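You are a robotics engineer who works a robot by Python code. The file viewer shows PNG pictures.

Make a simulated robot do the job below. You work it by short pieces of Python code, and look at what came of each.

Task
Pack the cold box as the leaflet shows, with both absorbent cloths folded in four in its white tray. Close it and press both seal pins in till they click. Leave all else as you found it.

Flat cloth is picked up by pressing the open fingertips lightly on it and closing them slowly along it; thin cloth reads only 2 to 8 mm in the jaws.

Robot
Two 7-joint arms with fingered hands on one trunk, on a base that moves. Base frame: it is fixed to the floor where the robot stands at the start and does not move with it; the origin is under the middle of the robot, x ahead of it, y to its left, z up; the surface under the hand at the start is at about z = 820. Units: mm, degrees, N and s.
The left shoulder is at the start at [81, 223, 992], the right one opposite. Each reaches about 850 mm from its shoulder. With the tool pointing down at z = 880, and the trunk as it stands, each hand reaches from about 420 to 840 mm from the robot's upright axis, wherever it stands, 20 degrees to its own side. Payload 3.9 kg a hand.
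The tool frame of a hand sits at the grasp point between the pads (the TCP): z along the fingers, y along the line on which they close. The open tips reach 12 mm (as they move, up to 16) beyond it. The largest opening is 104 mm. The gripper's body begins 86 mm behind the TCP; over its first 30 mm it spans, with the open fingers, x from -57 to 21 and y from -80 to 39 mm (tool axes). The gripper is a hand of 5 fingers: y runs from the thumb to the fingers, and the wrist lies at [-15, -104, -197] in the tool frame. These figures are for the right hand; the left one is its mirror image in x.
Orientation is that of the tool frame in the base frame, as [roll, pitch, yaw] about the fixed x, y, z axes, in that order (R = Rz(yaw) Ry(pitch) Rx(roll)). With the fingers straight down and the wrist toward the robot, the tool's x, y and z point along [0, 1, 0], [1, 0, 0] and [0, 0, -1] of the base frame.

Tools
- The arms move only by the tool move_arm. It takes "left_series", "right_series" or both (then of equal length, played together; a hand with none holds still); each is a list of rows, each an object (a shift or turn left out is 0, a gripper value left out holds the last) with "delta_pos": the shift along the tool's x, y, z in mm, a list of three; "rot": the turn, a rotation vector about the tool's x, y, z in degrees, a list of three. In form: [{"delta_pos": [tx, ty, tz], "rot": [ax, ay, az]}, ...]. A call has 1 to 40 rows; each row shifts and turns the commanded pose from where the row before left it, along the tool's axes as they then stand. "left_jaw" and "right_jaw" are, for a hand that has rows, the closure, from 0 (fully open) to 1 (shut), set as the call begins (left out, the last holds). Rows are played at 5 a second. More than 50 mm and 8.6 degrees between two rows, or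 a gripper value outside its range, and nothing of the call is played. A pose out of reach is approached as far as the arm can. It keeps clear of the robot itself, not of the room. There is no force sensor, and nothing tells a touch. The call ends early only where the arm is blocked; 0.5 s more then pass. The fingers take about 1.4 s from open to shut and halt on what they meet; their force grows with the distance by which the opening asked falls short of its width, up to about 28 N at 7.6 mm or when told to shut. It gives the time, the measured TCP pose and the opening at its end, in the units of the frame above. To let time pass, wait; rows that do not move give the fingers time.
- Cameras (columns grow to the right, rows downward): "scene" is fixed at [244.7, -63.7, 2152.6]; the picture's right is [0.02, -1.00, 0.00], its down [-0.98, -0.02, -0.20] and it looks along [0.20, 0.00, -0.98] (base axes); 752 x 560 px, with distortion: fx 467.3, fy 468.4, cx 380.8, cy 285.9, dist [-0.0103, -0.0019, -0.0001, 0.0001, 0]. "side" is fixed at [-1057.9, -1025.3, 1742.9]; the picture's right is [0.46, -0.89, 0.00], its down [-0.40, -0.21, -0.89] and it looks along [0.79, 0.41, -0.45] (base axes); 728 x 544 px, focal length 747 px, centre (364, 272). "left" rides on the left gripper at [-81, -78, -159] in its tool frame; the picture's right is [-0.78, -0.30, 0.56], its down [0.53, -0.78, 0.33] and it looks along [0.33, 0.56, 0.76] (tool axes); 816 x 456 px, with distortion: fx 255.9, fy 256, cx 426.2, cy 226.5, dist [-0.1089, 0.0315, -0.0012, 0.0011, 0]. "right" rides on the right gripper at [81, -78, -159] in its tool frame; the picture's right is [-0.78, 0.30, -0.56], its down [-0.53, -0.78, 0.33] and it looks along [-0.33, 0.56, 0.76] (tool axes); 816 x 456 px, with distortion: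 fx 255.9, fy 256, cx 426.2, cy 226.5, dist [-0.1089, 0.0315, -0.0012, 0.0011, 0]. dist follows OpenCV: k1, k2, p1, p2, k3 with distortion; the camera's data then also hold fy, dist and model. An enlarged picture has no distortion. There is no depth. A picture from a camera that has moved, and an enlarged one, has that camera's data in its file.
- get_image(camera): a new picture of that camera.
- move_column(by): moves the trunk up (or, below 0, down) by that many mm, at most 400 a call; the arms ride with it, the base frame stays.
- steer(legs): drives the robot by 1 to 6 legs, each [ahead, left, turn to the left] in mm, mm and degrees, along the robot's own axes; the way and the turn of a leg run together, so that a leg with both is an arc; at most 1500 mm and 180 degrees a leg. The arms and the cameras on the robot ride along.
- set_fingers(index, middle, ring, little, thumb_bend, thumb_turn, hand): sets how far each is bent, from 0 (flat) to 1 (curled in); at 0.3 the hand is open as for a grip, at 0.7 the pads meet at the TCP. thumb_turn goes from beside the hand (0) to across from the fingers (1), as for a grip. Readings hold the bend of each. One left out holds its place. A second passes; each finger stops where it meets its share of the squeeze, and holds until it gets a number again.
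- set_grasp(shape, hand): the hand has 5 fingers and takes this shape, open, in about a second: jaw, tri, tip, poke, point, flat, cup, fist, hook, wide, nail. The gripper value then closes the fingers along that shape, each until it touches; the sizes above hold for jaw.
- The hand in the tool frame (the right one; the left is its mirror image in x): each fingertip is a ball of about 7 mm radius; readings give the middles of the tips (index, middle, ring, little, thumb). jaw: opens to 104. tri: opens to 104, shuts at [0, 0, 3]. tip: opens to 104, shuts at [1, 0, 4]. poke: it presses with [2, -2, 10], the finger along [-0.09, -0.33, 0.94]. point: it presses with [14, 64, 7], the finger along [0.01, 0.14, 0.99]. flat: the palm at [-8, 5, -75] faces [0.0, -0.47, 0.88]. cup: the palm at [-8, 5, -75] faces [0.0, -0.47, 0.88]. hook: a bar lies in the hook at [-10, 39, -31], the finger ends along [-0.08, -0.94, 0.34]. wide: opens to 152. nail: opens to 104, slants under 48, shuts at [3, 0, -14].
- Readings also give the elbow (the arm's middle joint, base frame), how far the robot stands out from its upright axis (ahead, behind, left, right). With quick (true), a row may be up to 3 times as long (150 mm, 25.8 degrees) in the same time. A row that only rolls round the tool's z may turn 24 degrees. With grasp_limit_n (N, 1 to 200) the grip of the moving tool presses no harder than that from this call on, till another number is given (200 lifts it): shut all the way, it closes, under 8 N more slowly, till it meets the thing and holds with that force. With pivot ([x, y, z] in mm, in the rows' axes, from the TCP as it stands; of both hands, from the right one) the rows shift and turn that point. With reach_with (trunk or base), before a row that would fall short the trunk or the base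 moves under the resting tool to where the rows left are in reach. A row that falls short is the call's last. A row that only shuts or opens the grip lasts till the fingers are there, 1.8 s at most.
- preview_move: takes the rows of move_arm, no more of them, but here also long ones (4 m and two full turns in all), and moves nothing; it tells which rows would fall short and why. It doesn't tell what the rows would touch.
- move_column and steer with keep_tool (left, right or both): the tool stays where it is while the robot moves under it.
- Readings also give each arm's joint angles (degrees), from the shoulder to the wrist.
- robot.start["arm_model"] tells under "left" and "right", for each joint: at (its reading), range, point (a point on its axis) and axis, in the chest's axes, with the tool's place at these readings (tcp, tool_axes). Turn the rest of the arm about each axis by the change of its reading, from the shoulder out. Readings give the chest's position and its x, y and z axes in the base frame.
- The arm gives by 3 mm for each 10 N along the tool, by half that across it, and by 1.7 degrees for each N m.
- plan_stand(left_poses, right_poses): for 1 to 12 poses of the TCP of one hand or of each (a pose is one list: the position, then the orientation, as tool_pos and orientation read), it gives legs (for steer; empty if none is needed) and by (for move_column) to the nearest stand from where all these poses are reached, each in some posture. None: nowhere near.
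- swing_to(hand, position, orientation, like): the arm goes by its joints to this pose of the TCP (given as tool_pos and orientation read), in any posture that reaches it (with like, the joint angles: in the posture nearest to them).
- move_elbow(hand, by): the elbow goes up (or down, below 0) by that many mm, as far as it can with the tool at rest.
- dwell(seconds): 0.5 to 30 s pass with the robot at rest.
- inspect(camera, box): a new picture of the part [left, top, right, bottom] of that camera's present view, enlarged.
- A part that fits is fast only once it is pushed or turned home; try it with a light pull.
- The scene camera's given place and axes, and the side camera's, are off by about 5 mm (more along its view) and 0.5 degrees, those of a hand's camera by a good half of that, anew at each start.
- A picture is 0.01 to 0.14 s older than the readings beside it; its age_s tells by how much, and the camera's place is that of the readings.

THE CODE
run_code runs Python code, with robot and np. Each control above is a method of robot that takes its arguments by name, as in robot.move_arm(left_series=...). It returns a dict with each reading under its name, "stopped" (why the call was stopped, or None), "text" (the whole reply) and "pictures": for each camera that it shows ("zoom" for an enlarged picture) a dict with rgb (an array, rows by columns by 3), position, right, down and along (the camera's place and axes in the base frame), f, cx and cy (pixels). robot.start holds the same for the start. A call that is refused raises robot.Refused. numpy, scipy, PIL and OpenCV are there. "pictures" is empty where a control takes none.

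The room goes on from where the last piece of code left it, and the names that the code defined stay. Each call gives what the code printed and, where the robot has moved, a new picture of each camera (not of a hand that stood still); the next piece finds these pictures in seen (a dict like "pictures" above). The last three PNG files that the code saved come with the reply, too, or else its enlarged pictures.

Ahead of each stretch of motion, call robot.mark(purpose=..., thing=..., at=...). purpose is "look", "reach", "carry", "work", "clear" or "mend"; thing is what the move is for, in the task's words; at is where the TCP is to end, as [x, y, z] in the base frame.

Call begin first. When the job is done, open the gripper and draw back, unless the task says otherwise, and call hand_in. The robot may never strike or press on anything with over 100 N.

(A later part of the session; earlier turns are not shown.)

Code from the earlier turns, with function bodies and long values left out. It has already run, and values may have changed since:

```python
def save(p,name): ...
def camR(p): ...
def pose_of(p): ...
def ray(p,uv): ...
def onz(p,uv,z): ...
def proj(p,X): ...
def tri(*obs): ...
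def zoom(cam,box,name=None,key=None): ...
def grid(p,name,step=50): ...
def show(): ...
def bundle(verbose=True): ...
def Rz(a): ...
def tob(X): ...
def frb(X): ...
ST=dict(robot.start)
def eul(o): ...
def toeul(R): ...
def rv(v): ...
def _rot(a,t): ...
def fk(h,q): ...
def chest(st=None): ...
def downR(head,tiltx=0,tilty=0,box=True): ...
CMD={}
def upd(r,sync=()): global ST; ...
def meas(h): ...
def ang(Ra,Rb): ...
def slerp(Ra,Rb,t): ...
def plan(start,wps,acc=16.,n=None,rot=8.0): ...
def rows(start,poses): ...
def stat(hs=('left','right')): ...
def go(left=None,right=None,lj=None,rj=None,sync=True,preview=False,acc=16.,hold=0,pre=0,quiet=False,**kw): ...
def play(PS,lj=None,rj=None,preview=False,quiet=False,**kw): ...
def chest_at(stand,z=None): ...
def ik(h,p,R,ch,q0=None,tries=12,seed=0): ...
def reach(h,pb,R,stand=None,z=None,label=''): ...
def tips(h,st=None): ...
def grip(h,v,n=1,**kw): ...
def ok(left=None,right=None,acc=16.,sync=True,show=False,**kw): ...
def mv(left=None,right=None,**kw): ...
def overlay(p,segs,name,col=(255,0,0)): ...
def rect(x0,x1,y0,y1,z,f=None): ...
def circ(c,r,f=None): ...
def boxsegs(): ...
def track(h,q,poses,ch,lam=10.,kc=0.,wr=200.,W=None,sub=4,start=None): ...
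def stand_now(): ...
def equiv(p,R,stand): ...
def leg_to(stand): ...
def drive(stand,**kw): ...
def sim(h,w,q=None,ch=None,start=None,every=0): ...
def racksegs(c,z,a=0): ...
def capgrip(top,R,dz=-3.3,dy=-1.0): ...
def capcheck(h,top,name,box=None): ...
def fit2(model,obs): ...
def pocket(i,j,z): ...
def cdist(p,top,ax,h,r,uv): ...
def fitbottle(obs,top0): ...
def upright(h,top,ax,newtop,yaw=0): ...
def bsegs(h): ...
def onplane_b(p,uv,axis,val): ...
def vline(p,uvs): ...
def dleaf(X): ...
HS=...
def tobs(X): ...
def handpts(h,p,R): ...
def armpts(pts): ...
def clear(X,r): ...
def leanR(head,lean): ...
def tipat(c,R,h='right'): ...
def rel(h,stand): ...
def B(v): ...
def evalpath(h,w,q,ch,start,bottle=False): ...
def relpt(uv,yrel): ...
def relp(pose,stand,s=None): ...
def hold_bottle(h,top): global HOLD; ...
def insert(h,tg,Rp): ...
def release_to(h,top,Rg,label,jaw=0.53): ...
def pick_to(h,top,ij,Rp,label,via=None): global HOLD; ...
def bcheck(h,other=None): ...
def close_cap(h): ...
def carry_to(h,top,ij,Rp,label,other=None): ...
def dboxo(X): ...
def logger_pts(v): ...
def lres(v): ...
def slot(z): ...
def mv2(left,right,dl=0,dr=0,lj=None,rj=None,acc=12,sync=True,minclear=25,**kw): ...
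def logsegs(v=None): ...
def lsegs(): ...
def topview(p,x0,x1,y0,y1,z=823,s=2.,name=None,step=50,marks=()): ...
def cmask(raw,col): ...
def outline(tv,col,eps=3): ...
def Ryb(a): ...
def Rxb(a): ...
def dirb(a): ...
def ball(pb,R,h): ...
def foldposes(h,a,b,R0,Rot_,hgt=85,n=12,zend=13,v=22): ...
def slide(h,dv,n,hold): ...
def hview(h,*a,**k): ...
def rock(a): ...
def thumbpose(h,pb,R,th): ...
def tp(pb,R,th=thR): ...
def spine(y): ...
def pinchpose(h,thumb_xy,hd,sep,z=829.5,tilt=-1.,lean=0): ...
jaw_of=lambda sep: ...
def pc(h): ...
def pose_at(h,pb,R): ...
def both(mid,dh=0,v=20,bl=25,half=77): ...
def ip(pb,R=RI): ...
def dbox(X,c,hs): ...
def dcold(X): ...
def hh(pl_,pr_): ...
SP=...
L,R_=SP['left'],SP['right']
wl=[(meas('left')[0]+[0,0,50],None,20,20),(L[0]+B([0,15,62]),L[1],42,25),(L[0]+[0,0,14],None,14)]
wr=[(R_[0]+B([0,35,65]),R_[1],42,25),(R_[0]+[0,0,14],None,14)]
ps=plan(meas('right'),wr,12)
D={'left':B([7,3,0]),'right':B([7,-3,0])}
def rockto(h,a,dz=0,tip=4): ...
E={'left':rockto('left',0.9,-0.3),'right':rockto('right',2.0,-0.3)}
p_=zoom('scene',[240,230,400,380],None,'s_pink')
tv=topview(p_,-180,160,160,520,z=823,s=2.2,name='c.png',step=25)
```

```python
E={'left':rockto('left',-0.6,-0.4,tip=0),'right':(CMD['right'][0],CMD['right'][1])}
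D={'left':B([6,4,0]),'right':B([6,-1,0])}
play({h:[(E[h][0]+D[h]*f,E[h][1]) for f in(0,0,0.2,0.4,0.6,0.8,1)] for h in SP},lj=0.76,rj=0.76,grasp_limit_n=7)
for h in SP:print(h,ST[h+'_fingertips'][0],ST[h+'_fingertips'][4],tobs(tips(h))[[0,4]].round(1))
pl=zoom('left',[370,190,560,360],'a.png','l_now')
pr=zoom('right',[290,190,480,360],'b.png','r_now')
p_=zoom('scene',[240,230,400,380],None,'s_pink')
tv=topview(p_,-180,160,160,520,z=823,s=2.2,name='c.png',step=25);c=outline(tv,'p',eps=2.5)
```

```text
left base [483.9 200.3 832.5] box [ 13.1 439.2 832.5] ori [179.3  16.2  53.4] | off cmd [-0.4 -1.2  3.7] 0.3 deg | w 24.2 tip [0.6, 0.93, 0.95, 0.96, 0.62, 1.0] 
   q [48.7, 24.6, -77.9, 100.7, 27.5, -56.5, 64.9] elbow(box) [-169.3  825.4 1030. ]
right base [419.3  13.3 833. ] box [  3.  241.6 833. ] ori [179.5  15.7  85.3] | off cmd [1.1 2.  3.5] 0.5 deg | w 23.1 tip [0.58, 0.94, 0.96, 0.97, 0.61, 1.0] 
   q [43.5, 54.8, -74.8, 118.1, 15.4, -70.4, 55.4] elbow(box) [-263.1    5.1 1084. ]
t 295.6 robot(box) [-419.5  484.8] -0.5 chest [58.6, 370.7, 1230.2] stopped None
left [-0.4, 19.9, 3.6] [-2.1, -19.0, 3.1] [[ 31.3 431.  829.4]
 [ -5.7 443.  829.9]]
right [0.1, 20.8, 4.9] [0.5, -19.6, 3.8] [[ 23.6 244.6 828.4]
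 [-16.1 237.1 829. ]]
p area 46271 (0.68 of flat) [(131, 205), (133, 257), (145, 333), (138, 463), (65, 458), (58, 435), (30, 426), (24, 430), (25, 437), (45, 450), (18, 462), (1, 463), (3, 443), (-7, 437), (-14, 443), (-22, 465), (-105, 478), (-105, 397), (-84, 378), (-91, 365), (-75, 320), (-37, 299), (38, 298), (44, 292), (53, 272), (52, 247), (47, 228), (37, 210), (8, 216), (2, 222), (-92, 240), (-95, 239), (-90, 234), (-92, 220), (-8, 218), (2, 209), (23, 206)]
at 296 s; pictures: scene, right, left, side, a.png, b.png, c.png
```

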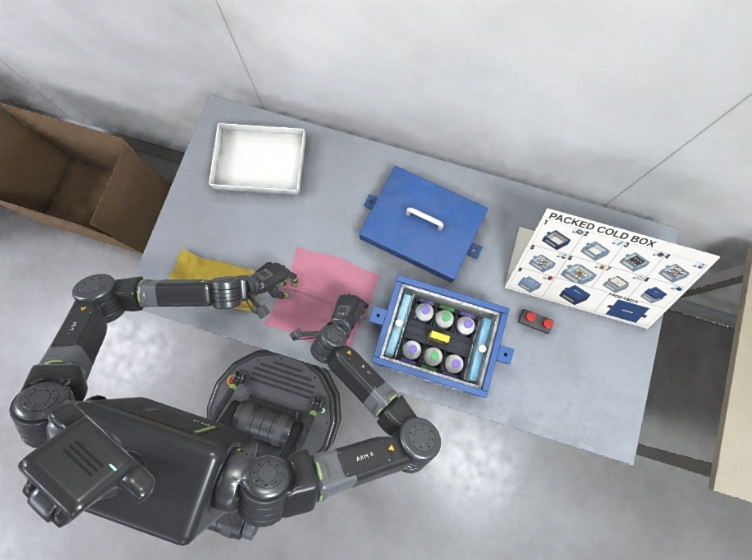

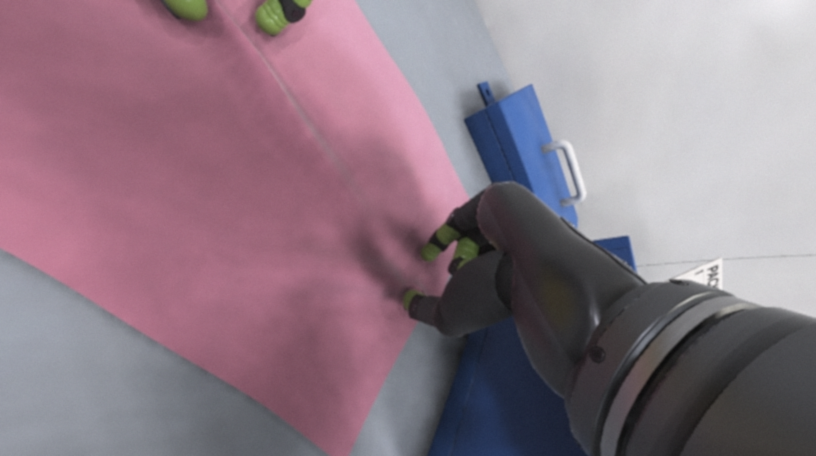

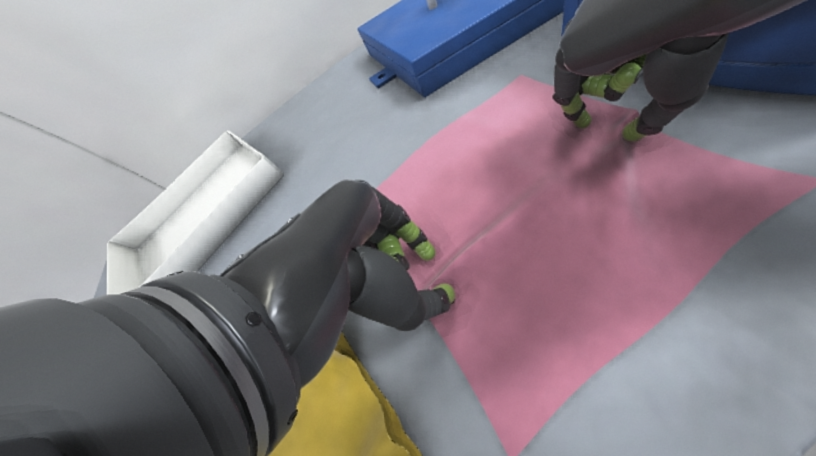

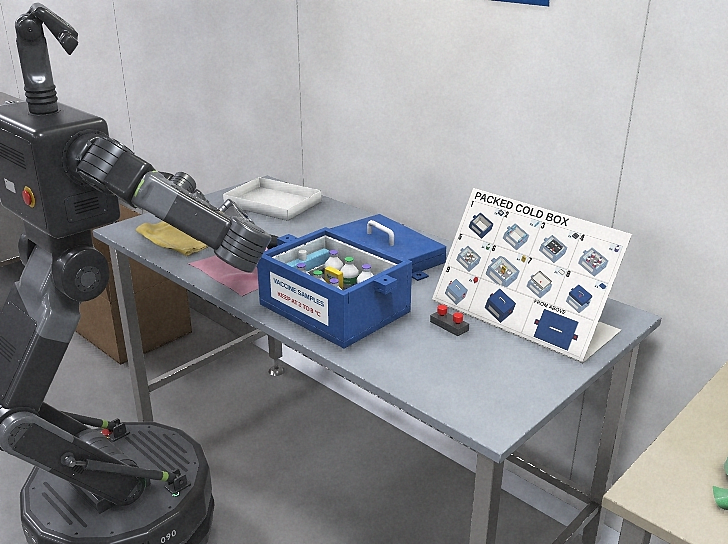

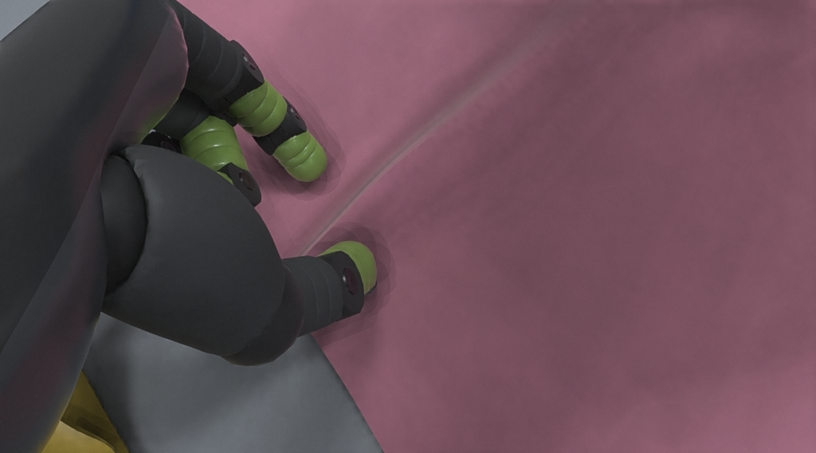

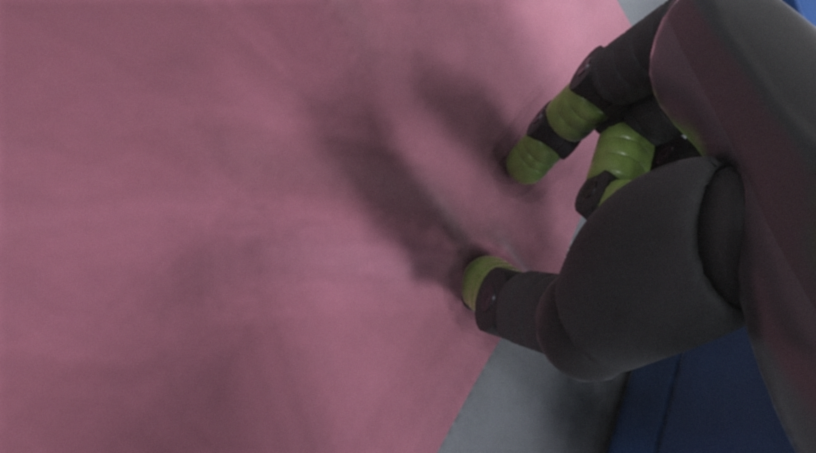

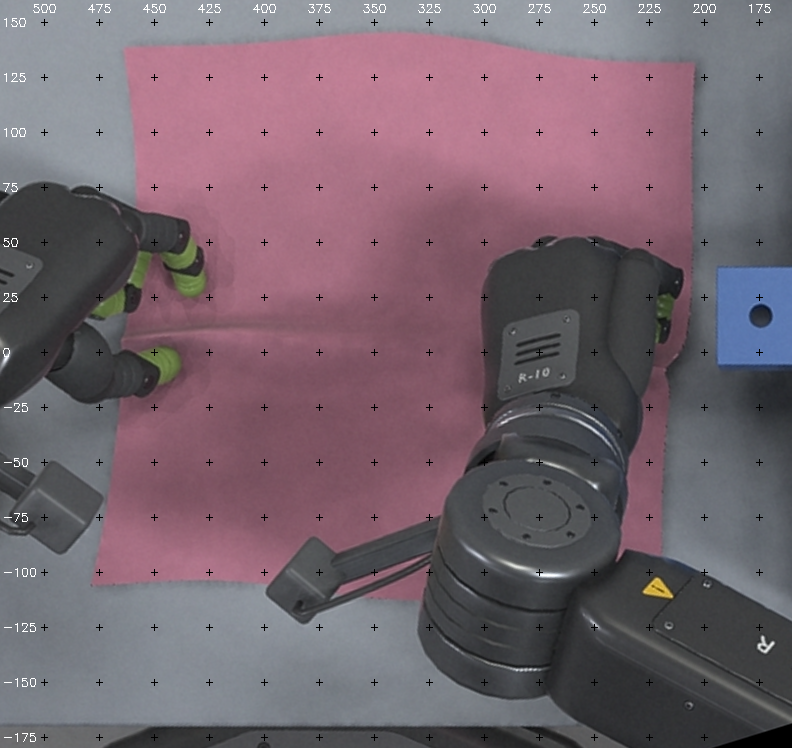

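```python
E={'left':rockto('left',3.2,-0.2),'right':rockto('right',2.8,-0.2)}
play({h:[E[h]]*2 for h in SP})
for h in SP:print(h,ST[h+'_fingertips'][0],ST[h+'_fingertips'][4],tobs(tips(h))[[0,4]].round(1))
play({h:[E[h]]*6 for h in SP},lj=1.0,rj=1.0,grasp_limit_n=7)
for h in SP:print(h,ST[h+'_fingertips'][0],ST[h+'_fingertips'][4],tobs(tips(h))[[0,4]].round(1))
pl=zoom('left',[585,95,655,160],'a.png','l_r')
pr=zoom('right',[180,0,290,60],'b.png','r_l')
p_=zoom('scene',[240,230,400,380],None,'s_pink')
tv=topview(p_,-180,160,160,520,z=823,s=2.2,name='c.png',step=25);c=outline(tv,'p',eps=2.5)
```

```text
left base [485.3 200.2 832.6] box [ 14.5 439.5 832.6] ori [-178.1   16.    53.6] | off cmd [ 1.1 -1.   5. ] 0.6 deg | w 25.7 tip [0.6, 0.93, 0.95, 0.96, 0.6, 1.0] 
   q [50.2, 23.9, -78.0, 99.0, 31.7, -57.5, 62.9] elbow(box) [-162.8  821.  1035. ]
right base [421.1  12.3 832.8] box [  5.  241.1 832.8] ori [-178.3   16.1   85. ] | off cmd [2.7 1.2 4.4] 1.0 deg | w 27.5 tip [0.6, 0.93, 0.95, 0.96, 0.6, 1.0] 
   q [44.6, 53.5, -74.6, 116.8, 18.1, -72.5, 54.1] elbow(box) [-256.     9.3 1083. ]
t 296.6 robot(box) [-419.5  484.8] -0.5 chest [58.2, 370.8, 1230.2] stopped None
left [-0.4, 18.6, 4.8] [1.6, -22.4, 2.6] [[ 31.1 431.3 827.5]
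 [ -6.3 448.2 830.4]]
right [0.3, 19.8, 3.3] [0.8, -23.9, 3.4] [[ 24.5 244.2 829. ]
 [-18.6 236.5 830. ]]
left base [485.3 201.2 832.7] box [ 14.2 440.4 832.7] ori [-177.8   16.    53.7] | off cmd [1.1 0.  5.1] 0.3 deg | w 0.0 tip [0.67, 1.0, 1.0, 1.0, 0.7, 1.0] 
   q [50.3, 23.9, -78.0, 99.1, 32.0, -57.7, 62.8] elbow(box) [-163.1  822.  1035. ]
right base [420.8  12.6 833.4] box [  4.6 241.3 833.4] ori [-178.5   16.1   84.9] | off cmd [2.4 1.5 5. ] 1.2 deg | w 24.4 tip [0.6, 0.93, 0.95, 0.96, 0.6, 1.0] 
   q [44.5, 53.6, -74.5, 117.0, 18.0, -72.4, 54.2] elbow(box) [-256.9    8.9 1083. ]
t 302.8 robot(box) [-419.6  484.8] -0.5 chest [58.3, 371.2, 1230.2] stopped None
left [-0.2, 5.2, 3.2] [-0.5, -9.8, 3.7] [[ 18.6 437.6 829.5]
 [  4.4 442.5 829.6]]
right [0.8, 18.9, 4.1] [-0.7, -20.3, 3.1] [[ 23.2 244.4 828.8]
 [-15.1 236.1 831.1]]
p area 43195 (0.64 of flat) [(132, 210), (132, 262), (140, 351), (129, 468), (69, 460), (42, 440), (17, 430), (10, 436), (-2, 439), (-10, 465), (-58, 472), (-90, 482), (-96, 402), (-75, 383), (-82, 370), (-67, 325), (-53, 321), (-27, 301), (44, 298), (57, 275), (58, 260), (52, 228), (39, 211), (13, 216), (5, 223), (-42, 237), (-82, 244), (-82, 223), (-8, 214), (12, 206)]
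at 303 s; pictures: scene, left, side, a.png, b.png, c.png
```

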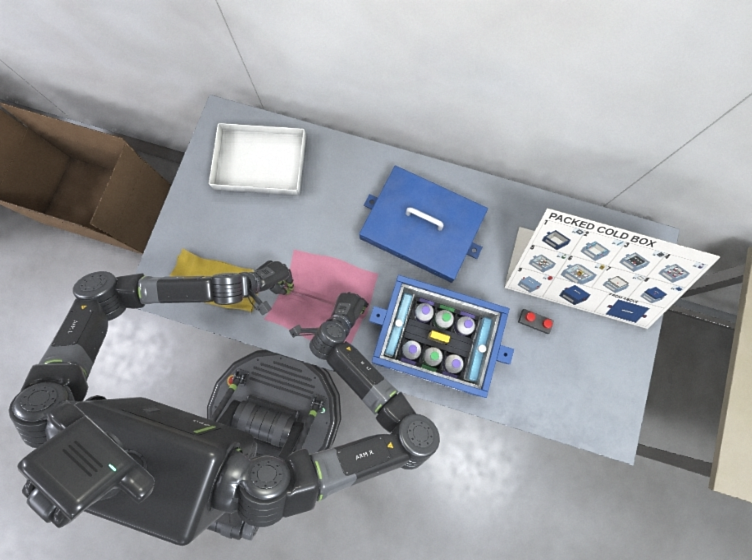

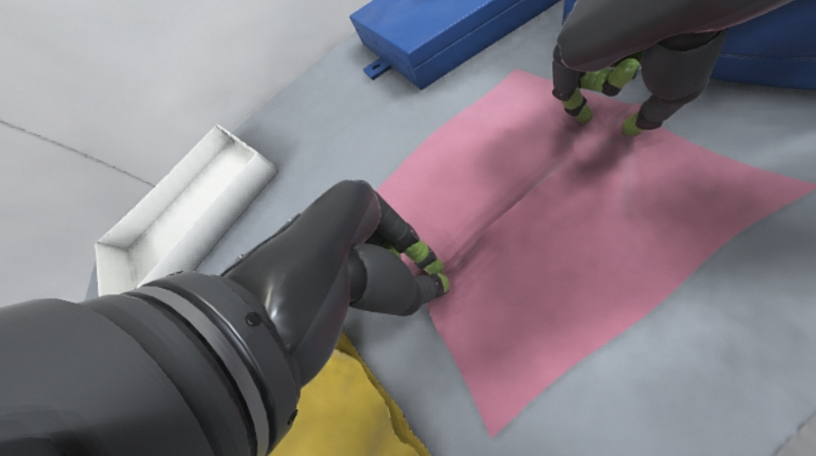

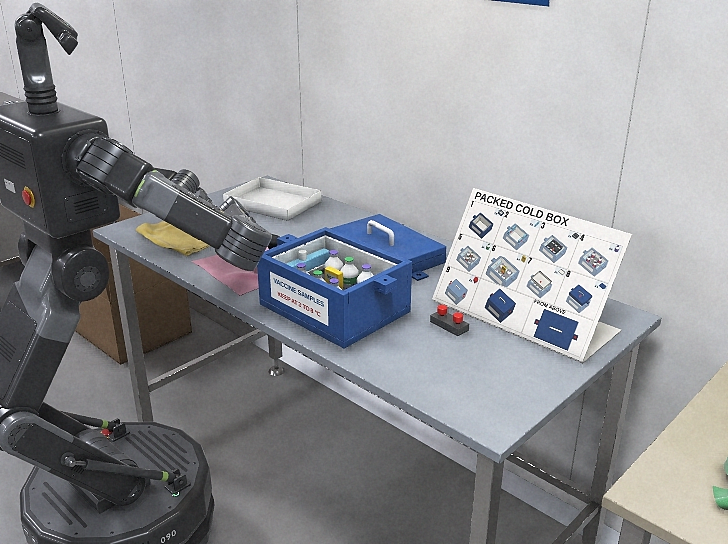

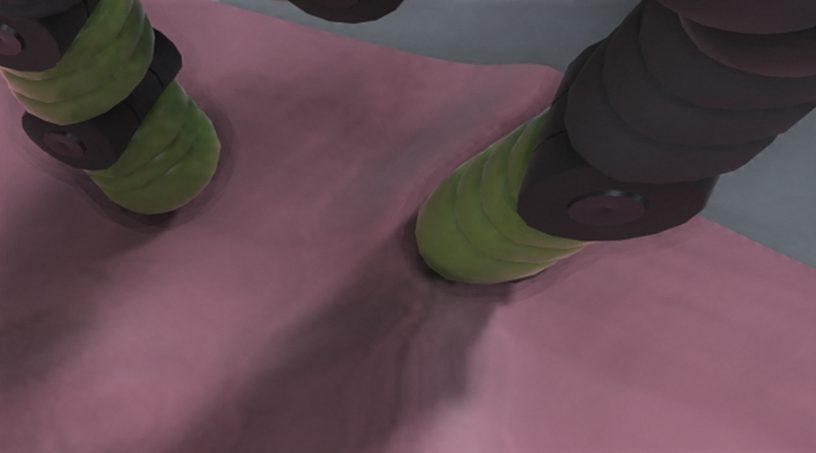

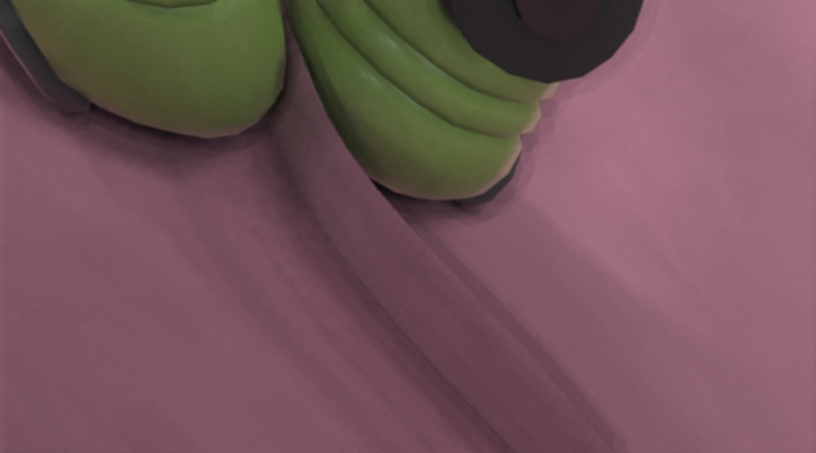

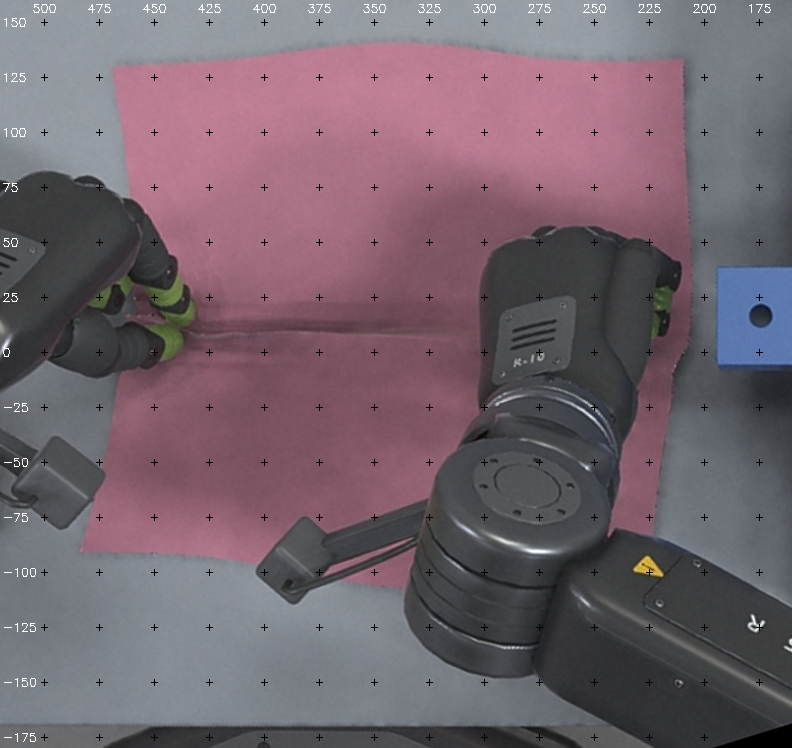

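```python
E['right']=(CMD['right'][0]+B([1.5,0,1.6]),CMD['right'][1]@rv([0.5,0,0]))
play({'right':[E['right']]*5},rj=1.0,grasp_limit_n=11)
for h in SP:print(h,ST[h+'_fingertips'][0],ST[h+'_fingertips'][4],tobs(tips(h))[[0,4]].round(1))
pl=zoom('left',[565,95,645,160],'a.png','l_r')
pr=zoom('right',[360,235,460,315],'b.png','r_now')
p_=zoom('scene',[240,230,400,380],None,'s_pink')
tv=topview(p_,-180,160,160,520,z=823,s=2.2,name='c.png',step=25);c=outline(tv,'p',eps=2.5)
```

```text
right base [421.4  12.4 832.9] box [  5.3 241.3 832.9] ori [-177.5   16.2   85.3] | off cmd [1.6 1.8 2.9] 0.8 deg | w 27.3 tip [0.61, 0.93, 0.95, 0.96, 0.6, 1.0] 
   q [45.0, 53.2, -74.5, 116.4, 19.1, -73.0, 53.3] elbow(box) [-254.     9.8 1083. ]
t 304.3 robot(box) [-419.6  484.8] -0.5 chest [58.5, 370.9, 1230.2] stopped None
left [-0.2, 5.2, 3.2] [-0.5, -9.8, 3.7] [[ 18.7 437.6 829.5]
 [  4.5 442.5 829.6]]
right [-0.4, 18.4, 3.5] [-0.7, -20.3, 3.1] [[ 23.4 243.4 828.9]
 [-14.5 236.  831. ]]
p area 42645 (0.63 of flat) [(132, 210), (132, 262), (140, 351), (129, 468), (69, 460), (42, 440), (17, 430), (-3, 441), (-10, 465), (-57, 472), (-90, 482), (-95, 404), (-72, 383), (-79, 370), (-64, 327), (-46, 320), (-24, 302), (46, 298), (58, 274), (60, 260), (53, 228), (41, 211), (12, 217), (5, 224), (-40, 238), (-79, 243), (-76, 240), (-79, 223), (-11, 214), (9, 206)]
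at 304 s; pictures: scene, right, side, a.png, b.png, c.png
```

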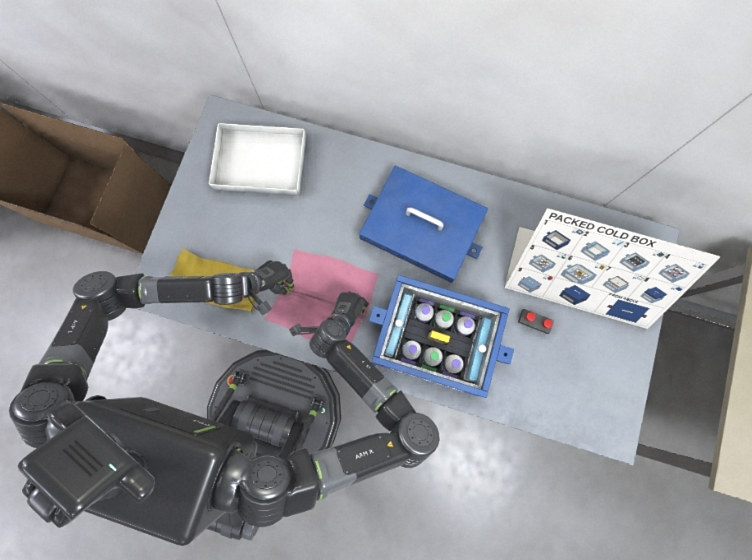

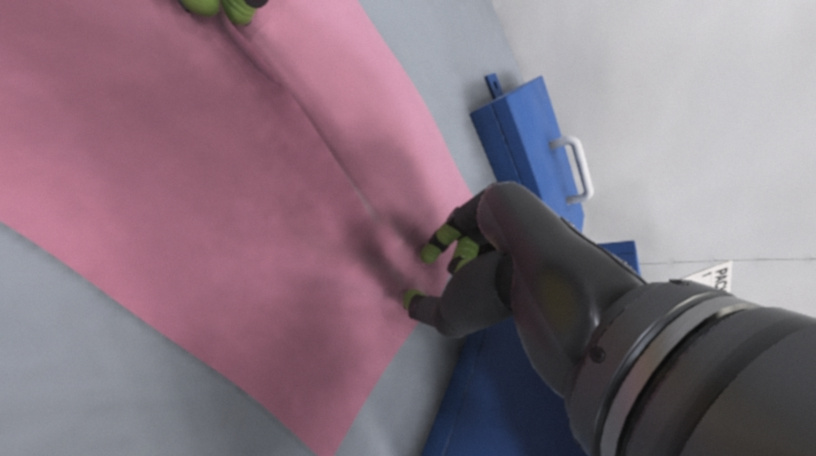

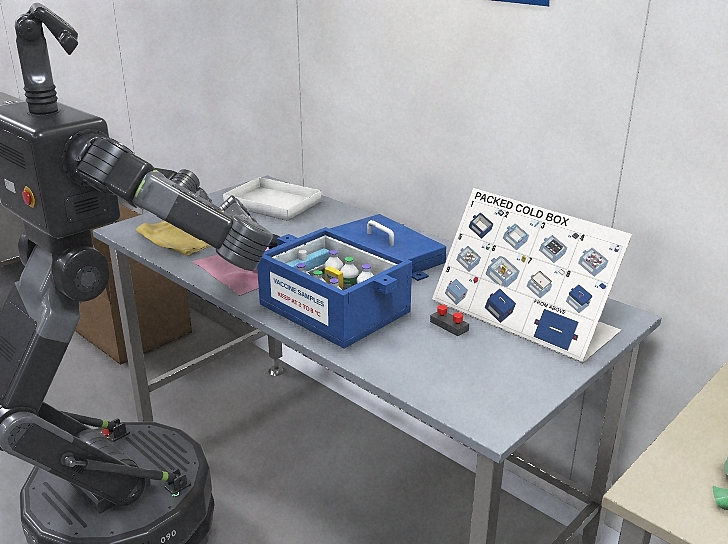

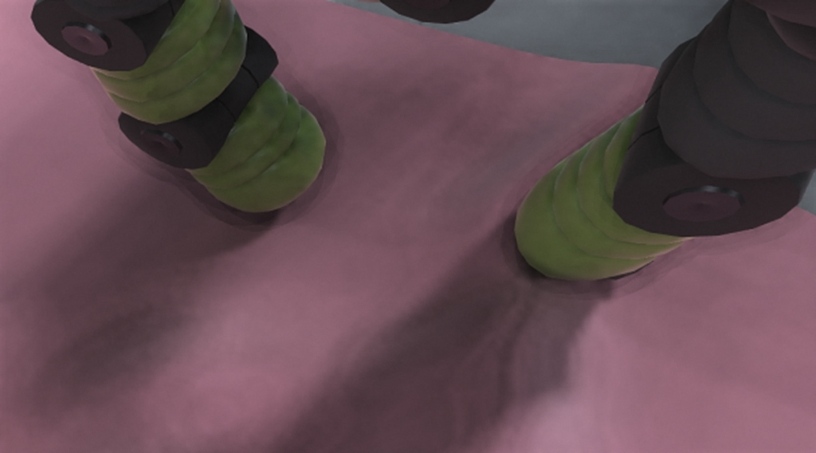

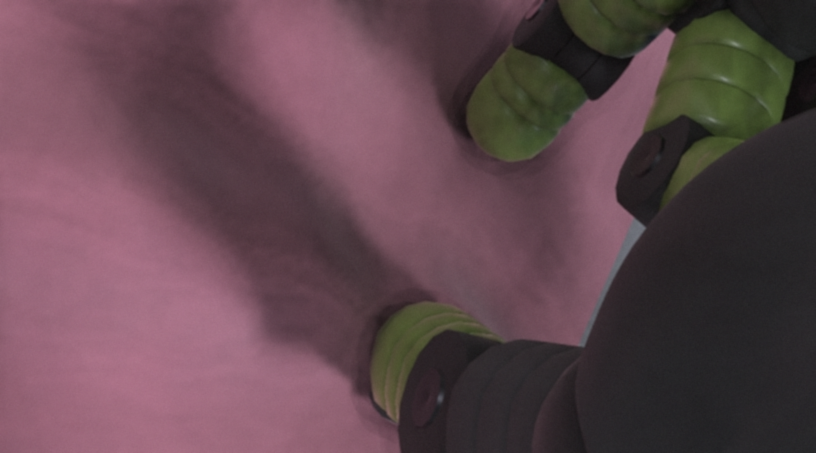

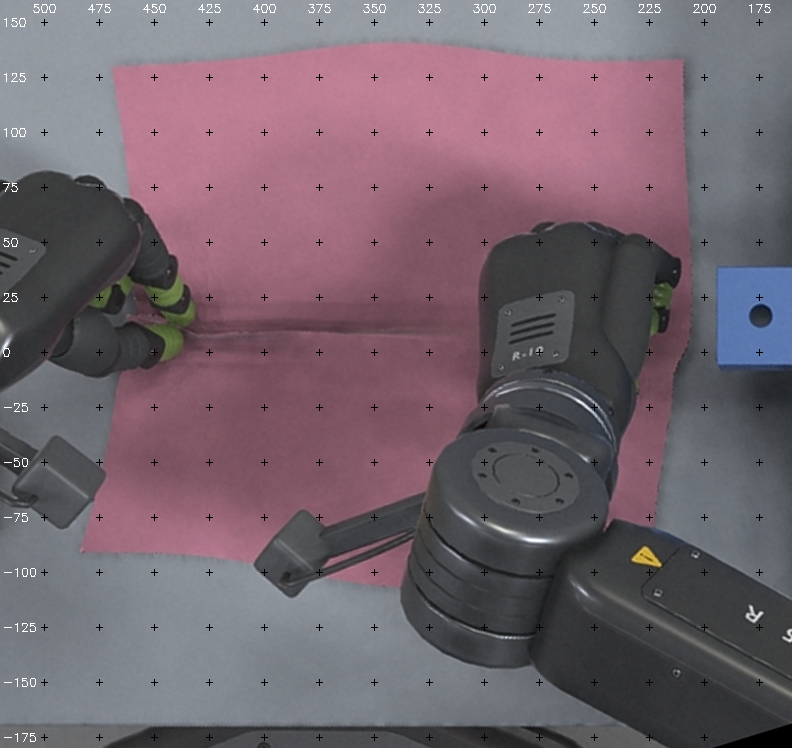

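```python
E['right']=(CMD['right'][0]+[0,0,0.5],CMD['right'][1]@rv([-0.6,0,0]))
play({'right':[E['right']]*2},rj=0.66,grasp_limit_n=14,quiet=True)
h='right';print(h,ST[h+'_fingertips'][0],ST[h+'_fingertips'][4],tobs(tips(h))[[0,4]].round(1),meas(h)[0]-CMD[h][0])
play({'right':[E['right']]*4},rj=1.0,grasp_limit_n=14)
print(h,ST[h+'_fingertips'][0],ST[h+'_fingertips'][4],tobs(tips(h))[[0,4]].round(1))
pl=zoom('left',[565,95,645,160],'a.png','l_r')
pr=zoom('right',[360,235,460,315],'b.png','r_now')
p_=zoom('scene',[240,230,400,380],None,'s_pink')
tv=topview(p_,-180,160,160,520,z=823,s=2.2,name='c.png',step=25);c=outline(tv,'p',eps=2.5)
```

```text
right [-0.1, 23.0, 2.7] [-0.2, -25.4, 2.6] [[ 25.8 244.1 829.8]
 [-21.7 235.  831.7]] [-0.6  1.8  2.7]
right base [421.5  11.7 833.8] box [  5.5 240.7 833.8] ori [-178.    16.2   85.2] | off cmd [1.7 1.1 3.3] 0.6 deg | w 0.0 tip [0.66, 0.93, 0.95, 0.96, 0.71, 1.0] 
   q [44.8, 53.5, -74.5, 116.7, 18.6, -72.7, 53.6] elbow(box) [-255.9    9.2 1084. ]
t 307.4 robot(box) [-419.6  484.8] -0.5 chest [58.4, 371.0, 1230.2] stopped None
right [0.9, 8.2, 4.9] [0.4, -6.6, 2.4] [[ 13.5 241.7 828.6]
 [ -1.  239.1 831.6]]
p area 42743 (0.63 of flat) [(127, 207), (128, 256), (138, 329), (130, 465), (68, 459), (42, 441), (23, 436), (23, 432), (18, 430), (-3, 440), (-9, 465), (-50, 474), (-57, 472), (-69, 479), (-89, 484), (-97, 403), (-73, 382), (-81, 369), (-66, 326), (-46, 318), (-26, 301), (31, 300), (46, 296), (58, 273), (59, 258), (53, 228), (40, 210), (11, 216), (5, 223), (-80, 244), (-81, 223), (5, 206)]
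at 308 s; pictures: scene, right, side, a.png, b.png, c.png
```

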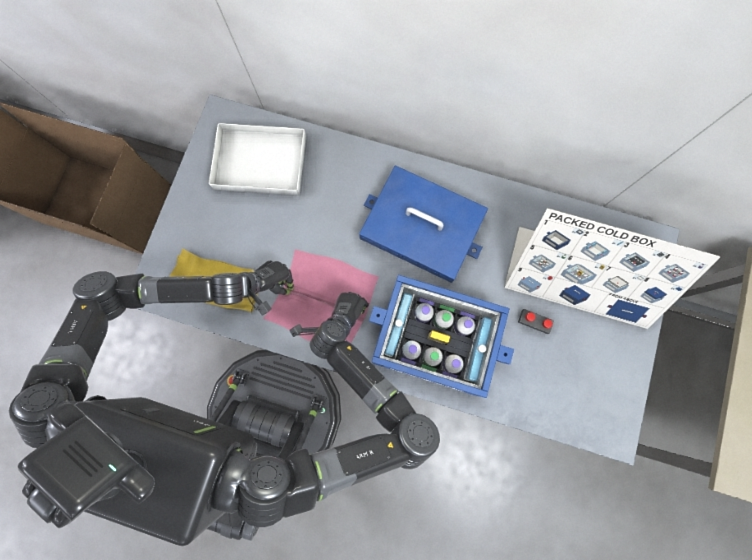

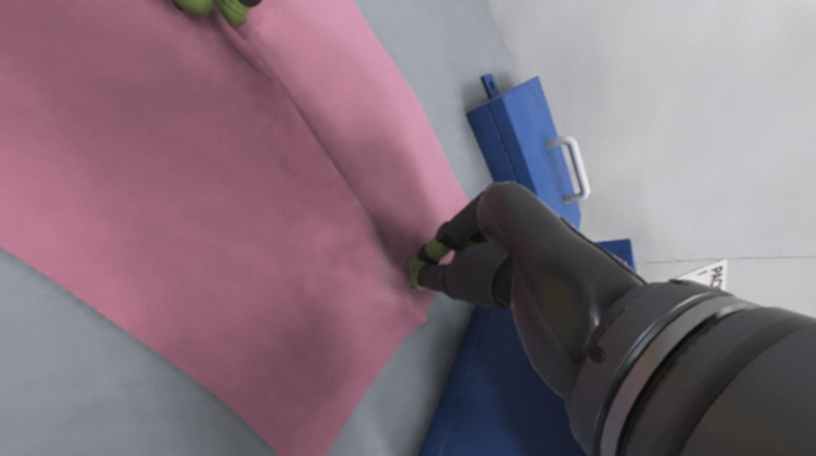

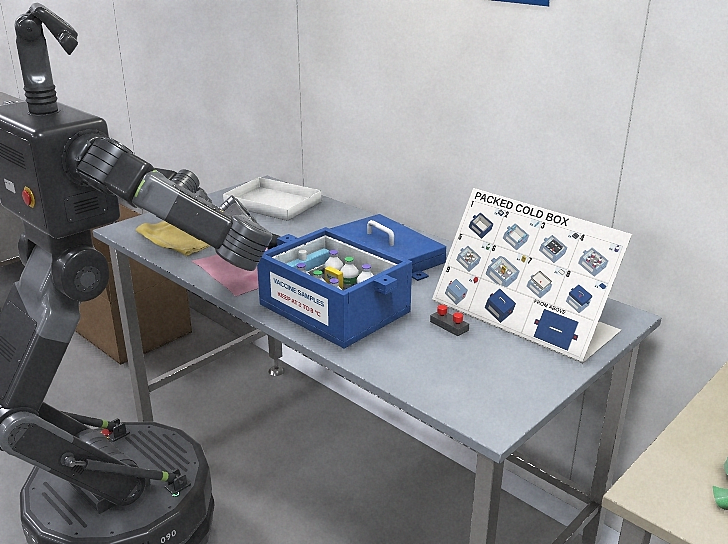

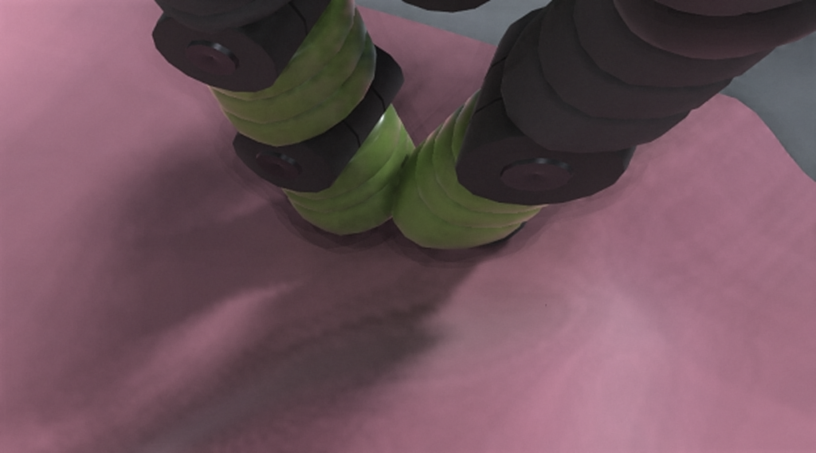

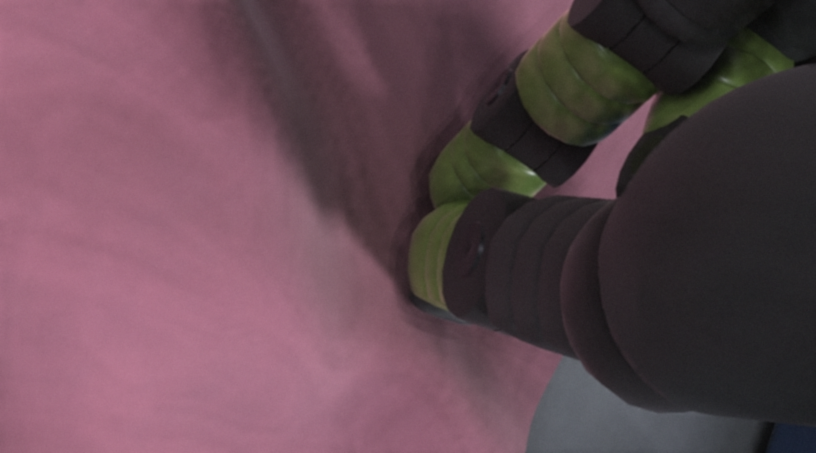

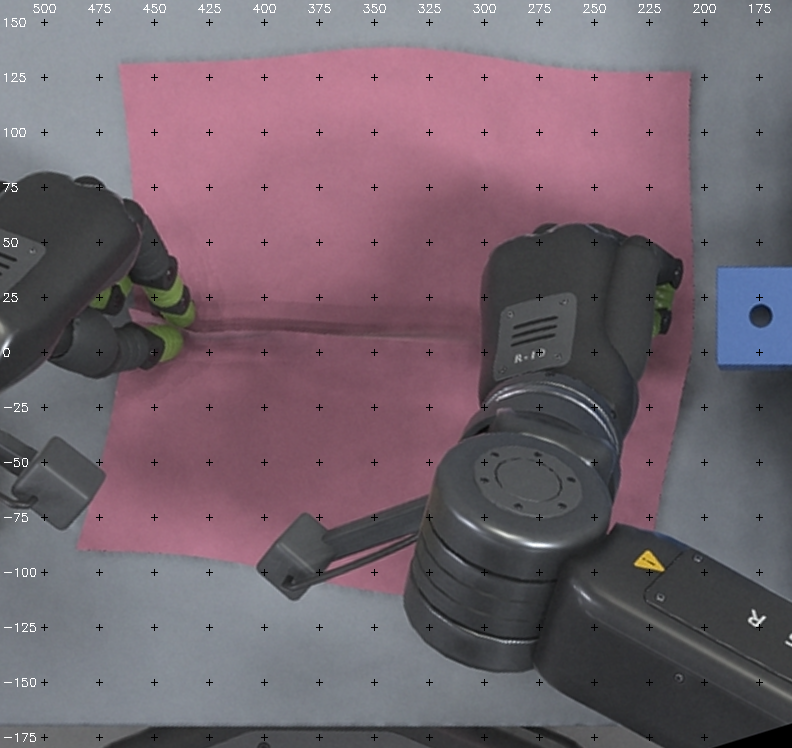

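```python
R=downR(10,0.6,-16);tgt=ball([-3.5,241,825.4],R,'right')
p,_R=meas('right')
robot.mark(purpose='mend',thing='pink absorbent cloth (middle line, right)',at=[float(x) for x in tgt])
mv(right=[(p+[0,0,6],None,6)],quiet=True)
mv(right=[(tgt+[0,0,12],R,4)],rj=jaw_of(68),grasp_limit_n=14,hold=1,quiet=True)
h='right';print(h,ST[h+'_fingertips'][0],ST[h+'_fingertips'][4],tobs(tips(h))[[0,4]].round(1))
mv(right=[(tgt,R,5)])
print(h,ST[h+'_fingertips'][0],ST[h+'_fingertips'][4],tobs(tips(h))[[0,4]].round(1))
pl=zoom('left',[555,85,665,165],'a.png','l_r')
```

```text
right [0.5, 33.1, 4.4] [0.4, -35.1, 3.1] [[ 29.9 246.7 836.9]
 [-37.3 235.1 838.7]]
right base [413.7  15.7 832.3] box [ -3.1 242.3 832.3] ori [-179.9   15.8   83.9] | off cmd [0.4 0.7 3.4] 0.5 deg | w 52.4 tip [0.5, 0.93, 0.95, 0.96, 0.5, 1.0] 
   q [42.7, 54.3, -74.3, 118.6, 15.2, -72.7, 56.4] elbow(box) [-263.4    6.  1081. ]
t 312.8 robot(box) [-419.6  484.8] -0.5 chest [57.9, 371.2, 1230.3] stopped None
right [0.5, 33.1, 4.4] [0.4, -35.1, 3.1] [[ 29.7 247.4 827.9]
 [-37.6 235.8 829.3]]
at 313 s; pictures: scene, right, side, a.png
```

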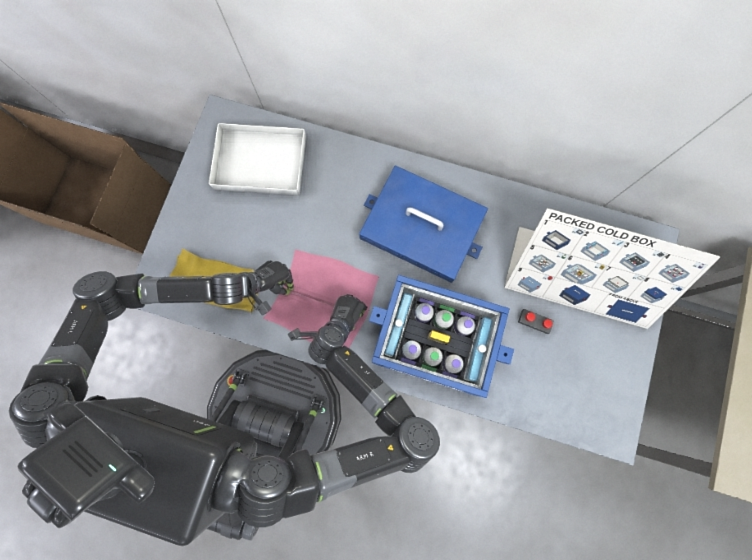

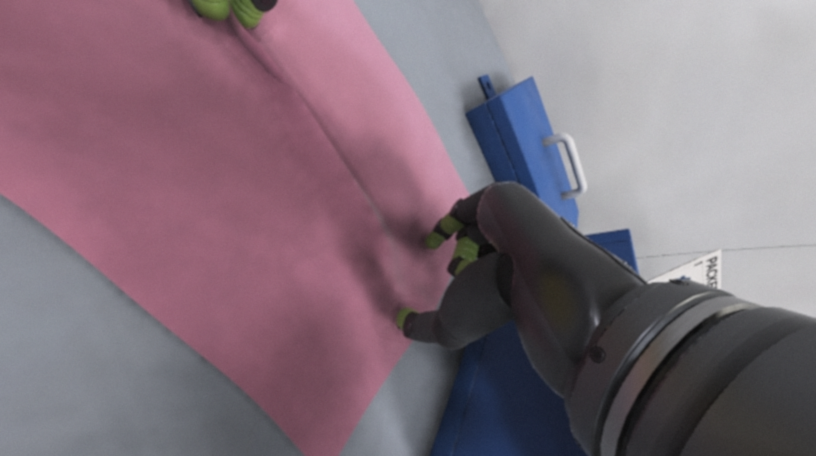

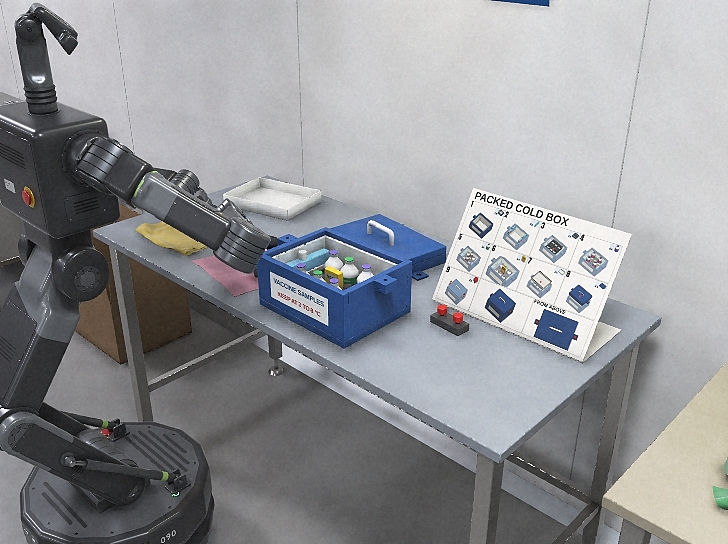

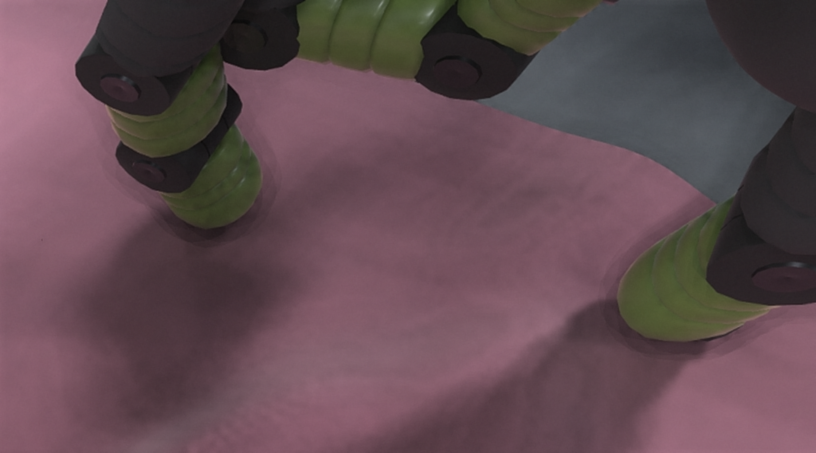

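```python
play({'right':[CMD['right']]*3},rj=0.72,grasp_limit_n=14,quiet=True)
print(h,ST[h+'_fingertips'][0],ST[h+'_fingertips'][4],tobs(tips(h))[[0,4]].round(1))
pl=zoom('left',[555,85,665,165],'a.png','l_r')
p_=zoom('scene',[240,230,400,380],None,'s_pink')
tv=topview(p_,-180,160,160,520,z=823,s=2.2,name='c.png',step=25);c=outline(tv,'p',eps=2.5)
```

```text
right [2.4, 6.6, 1.0] [1.3, -7.9, -1.6] [[  2.3 244.6 828.3]
 [-11.9 241.8 831.3]]
p area 43109 (0.64 of flat) [(131, 459), (66, 457), (42, 441), (15, 431), (10, 437), (2, 436), (-4, 442), (-10, 465), (-58, 472), (-90, 481), (-90, 432), (-96, 392), (-86, 382), (-94, 368), (-78, 324), (-67, 321), (-40, 301), (33, 297), (47, 269), (46, 248), (39, 237), (39, 226), (23, 211), (-6, 219), (-27, 230), (-97, 243), (-93, 239), (-95, 223), (-30, 223), (-13, 220), (-4, 210), (19, 205), (117, 202), (120, 254), (134, 333)]
at 314 s; pictures: scene, right, side, a.png, c.png
```

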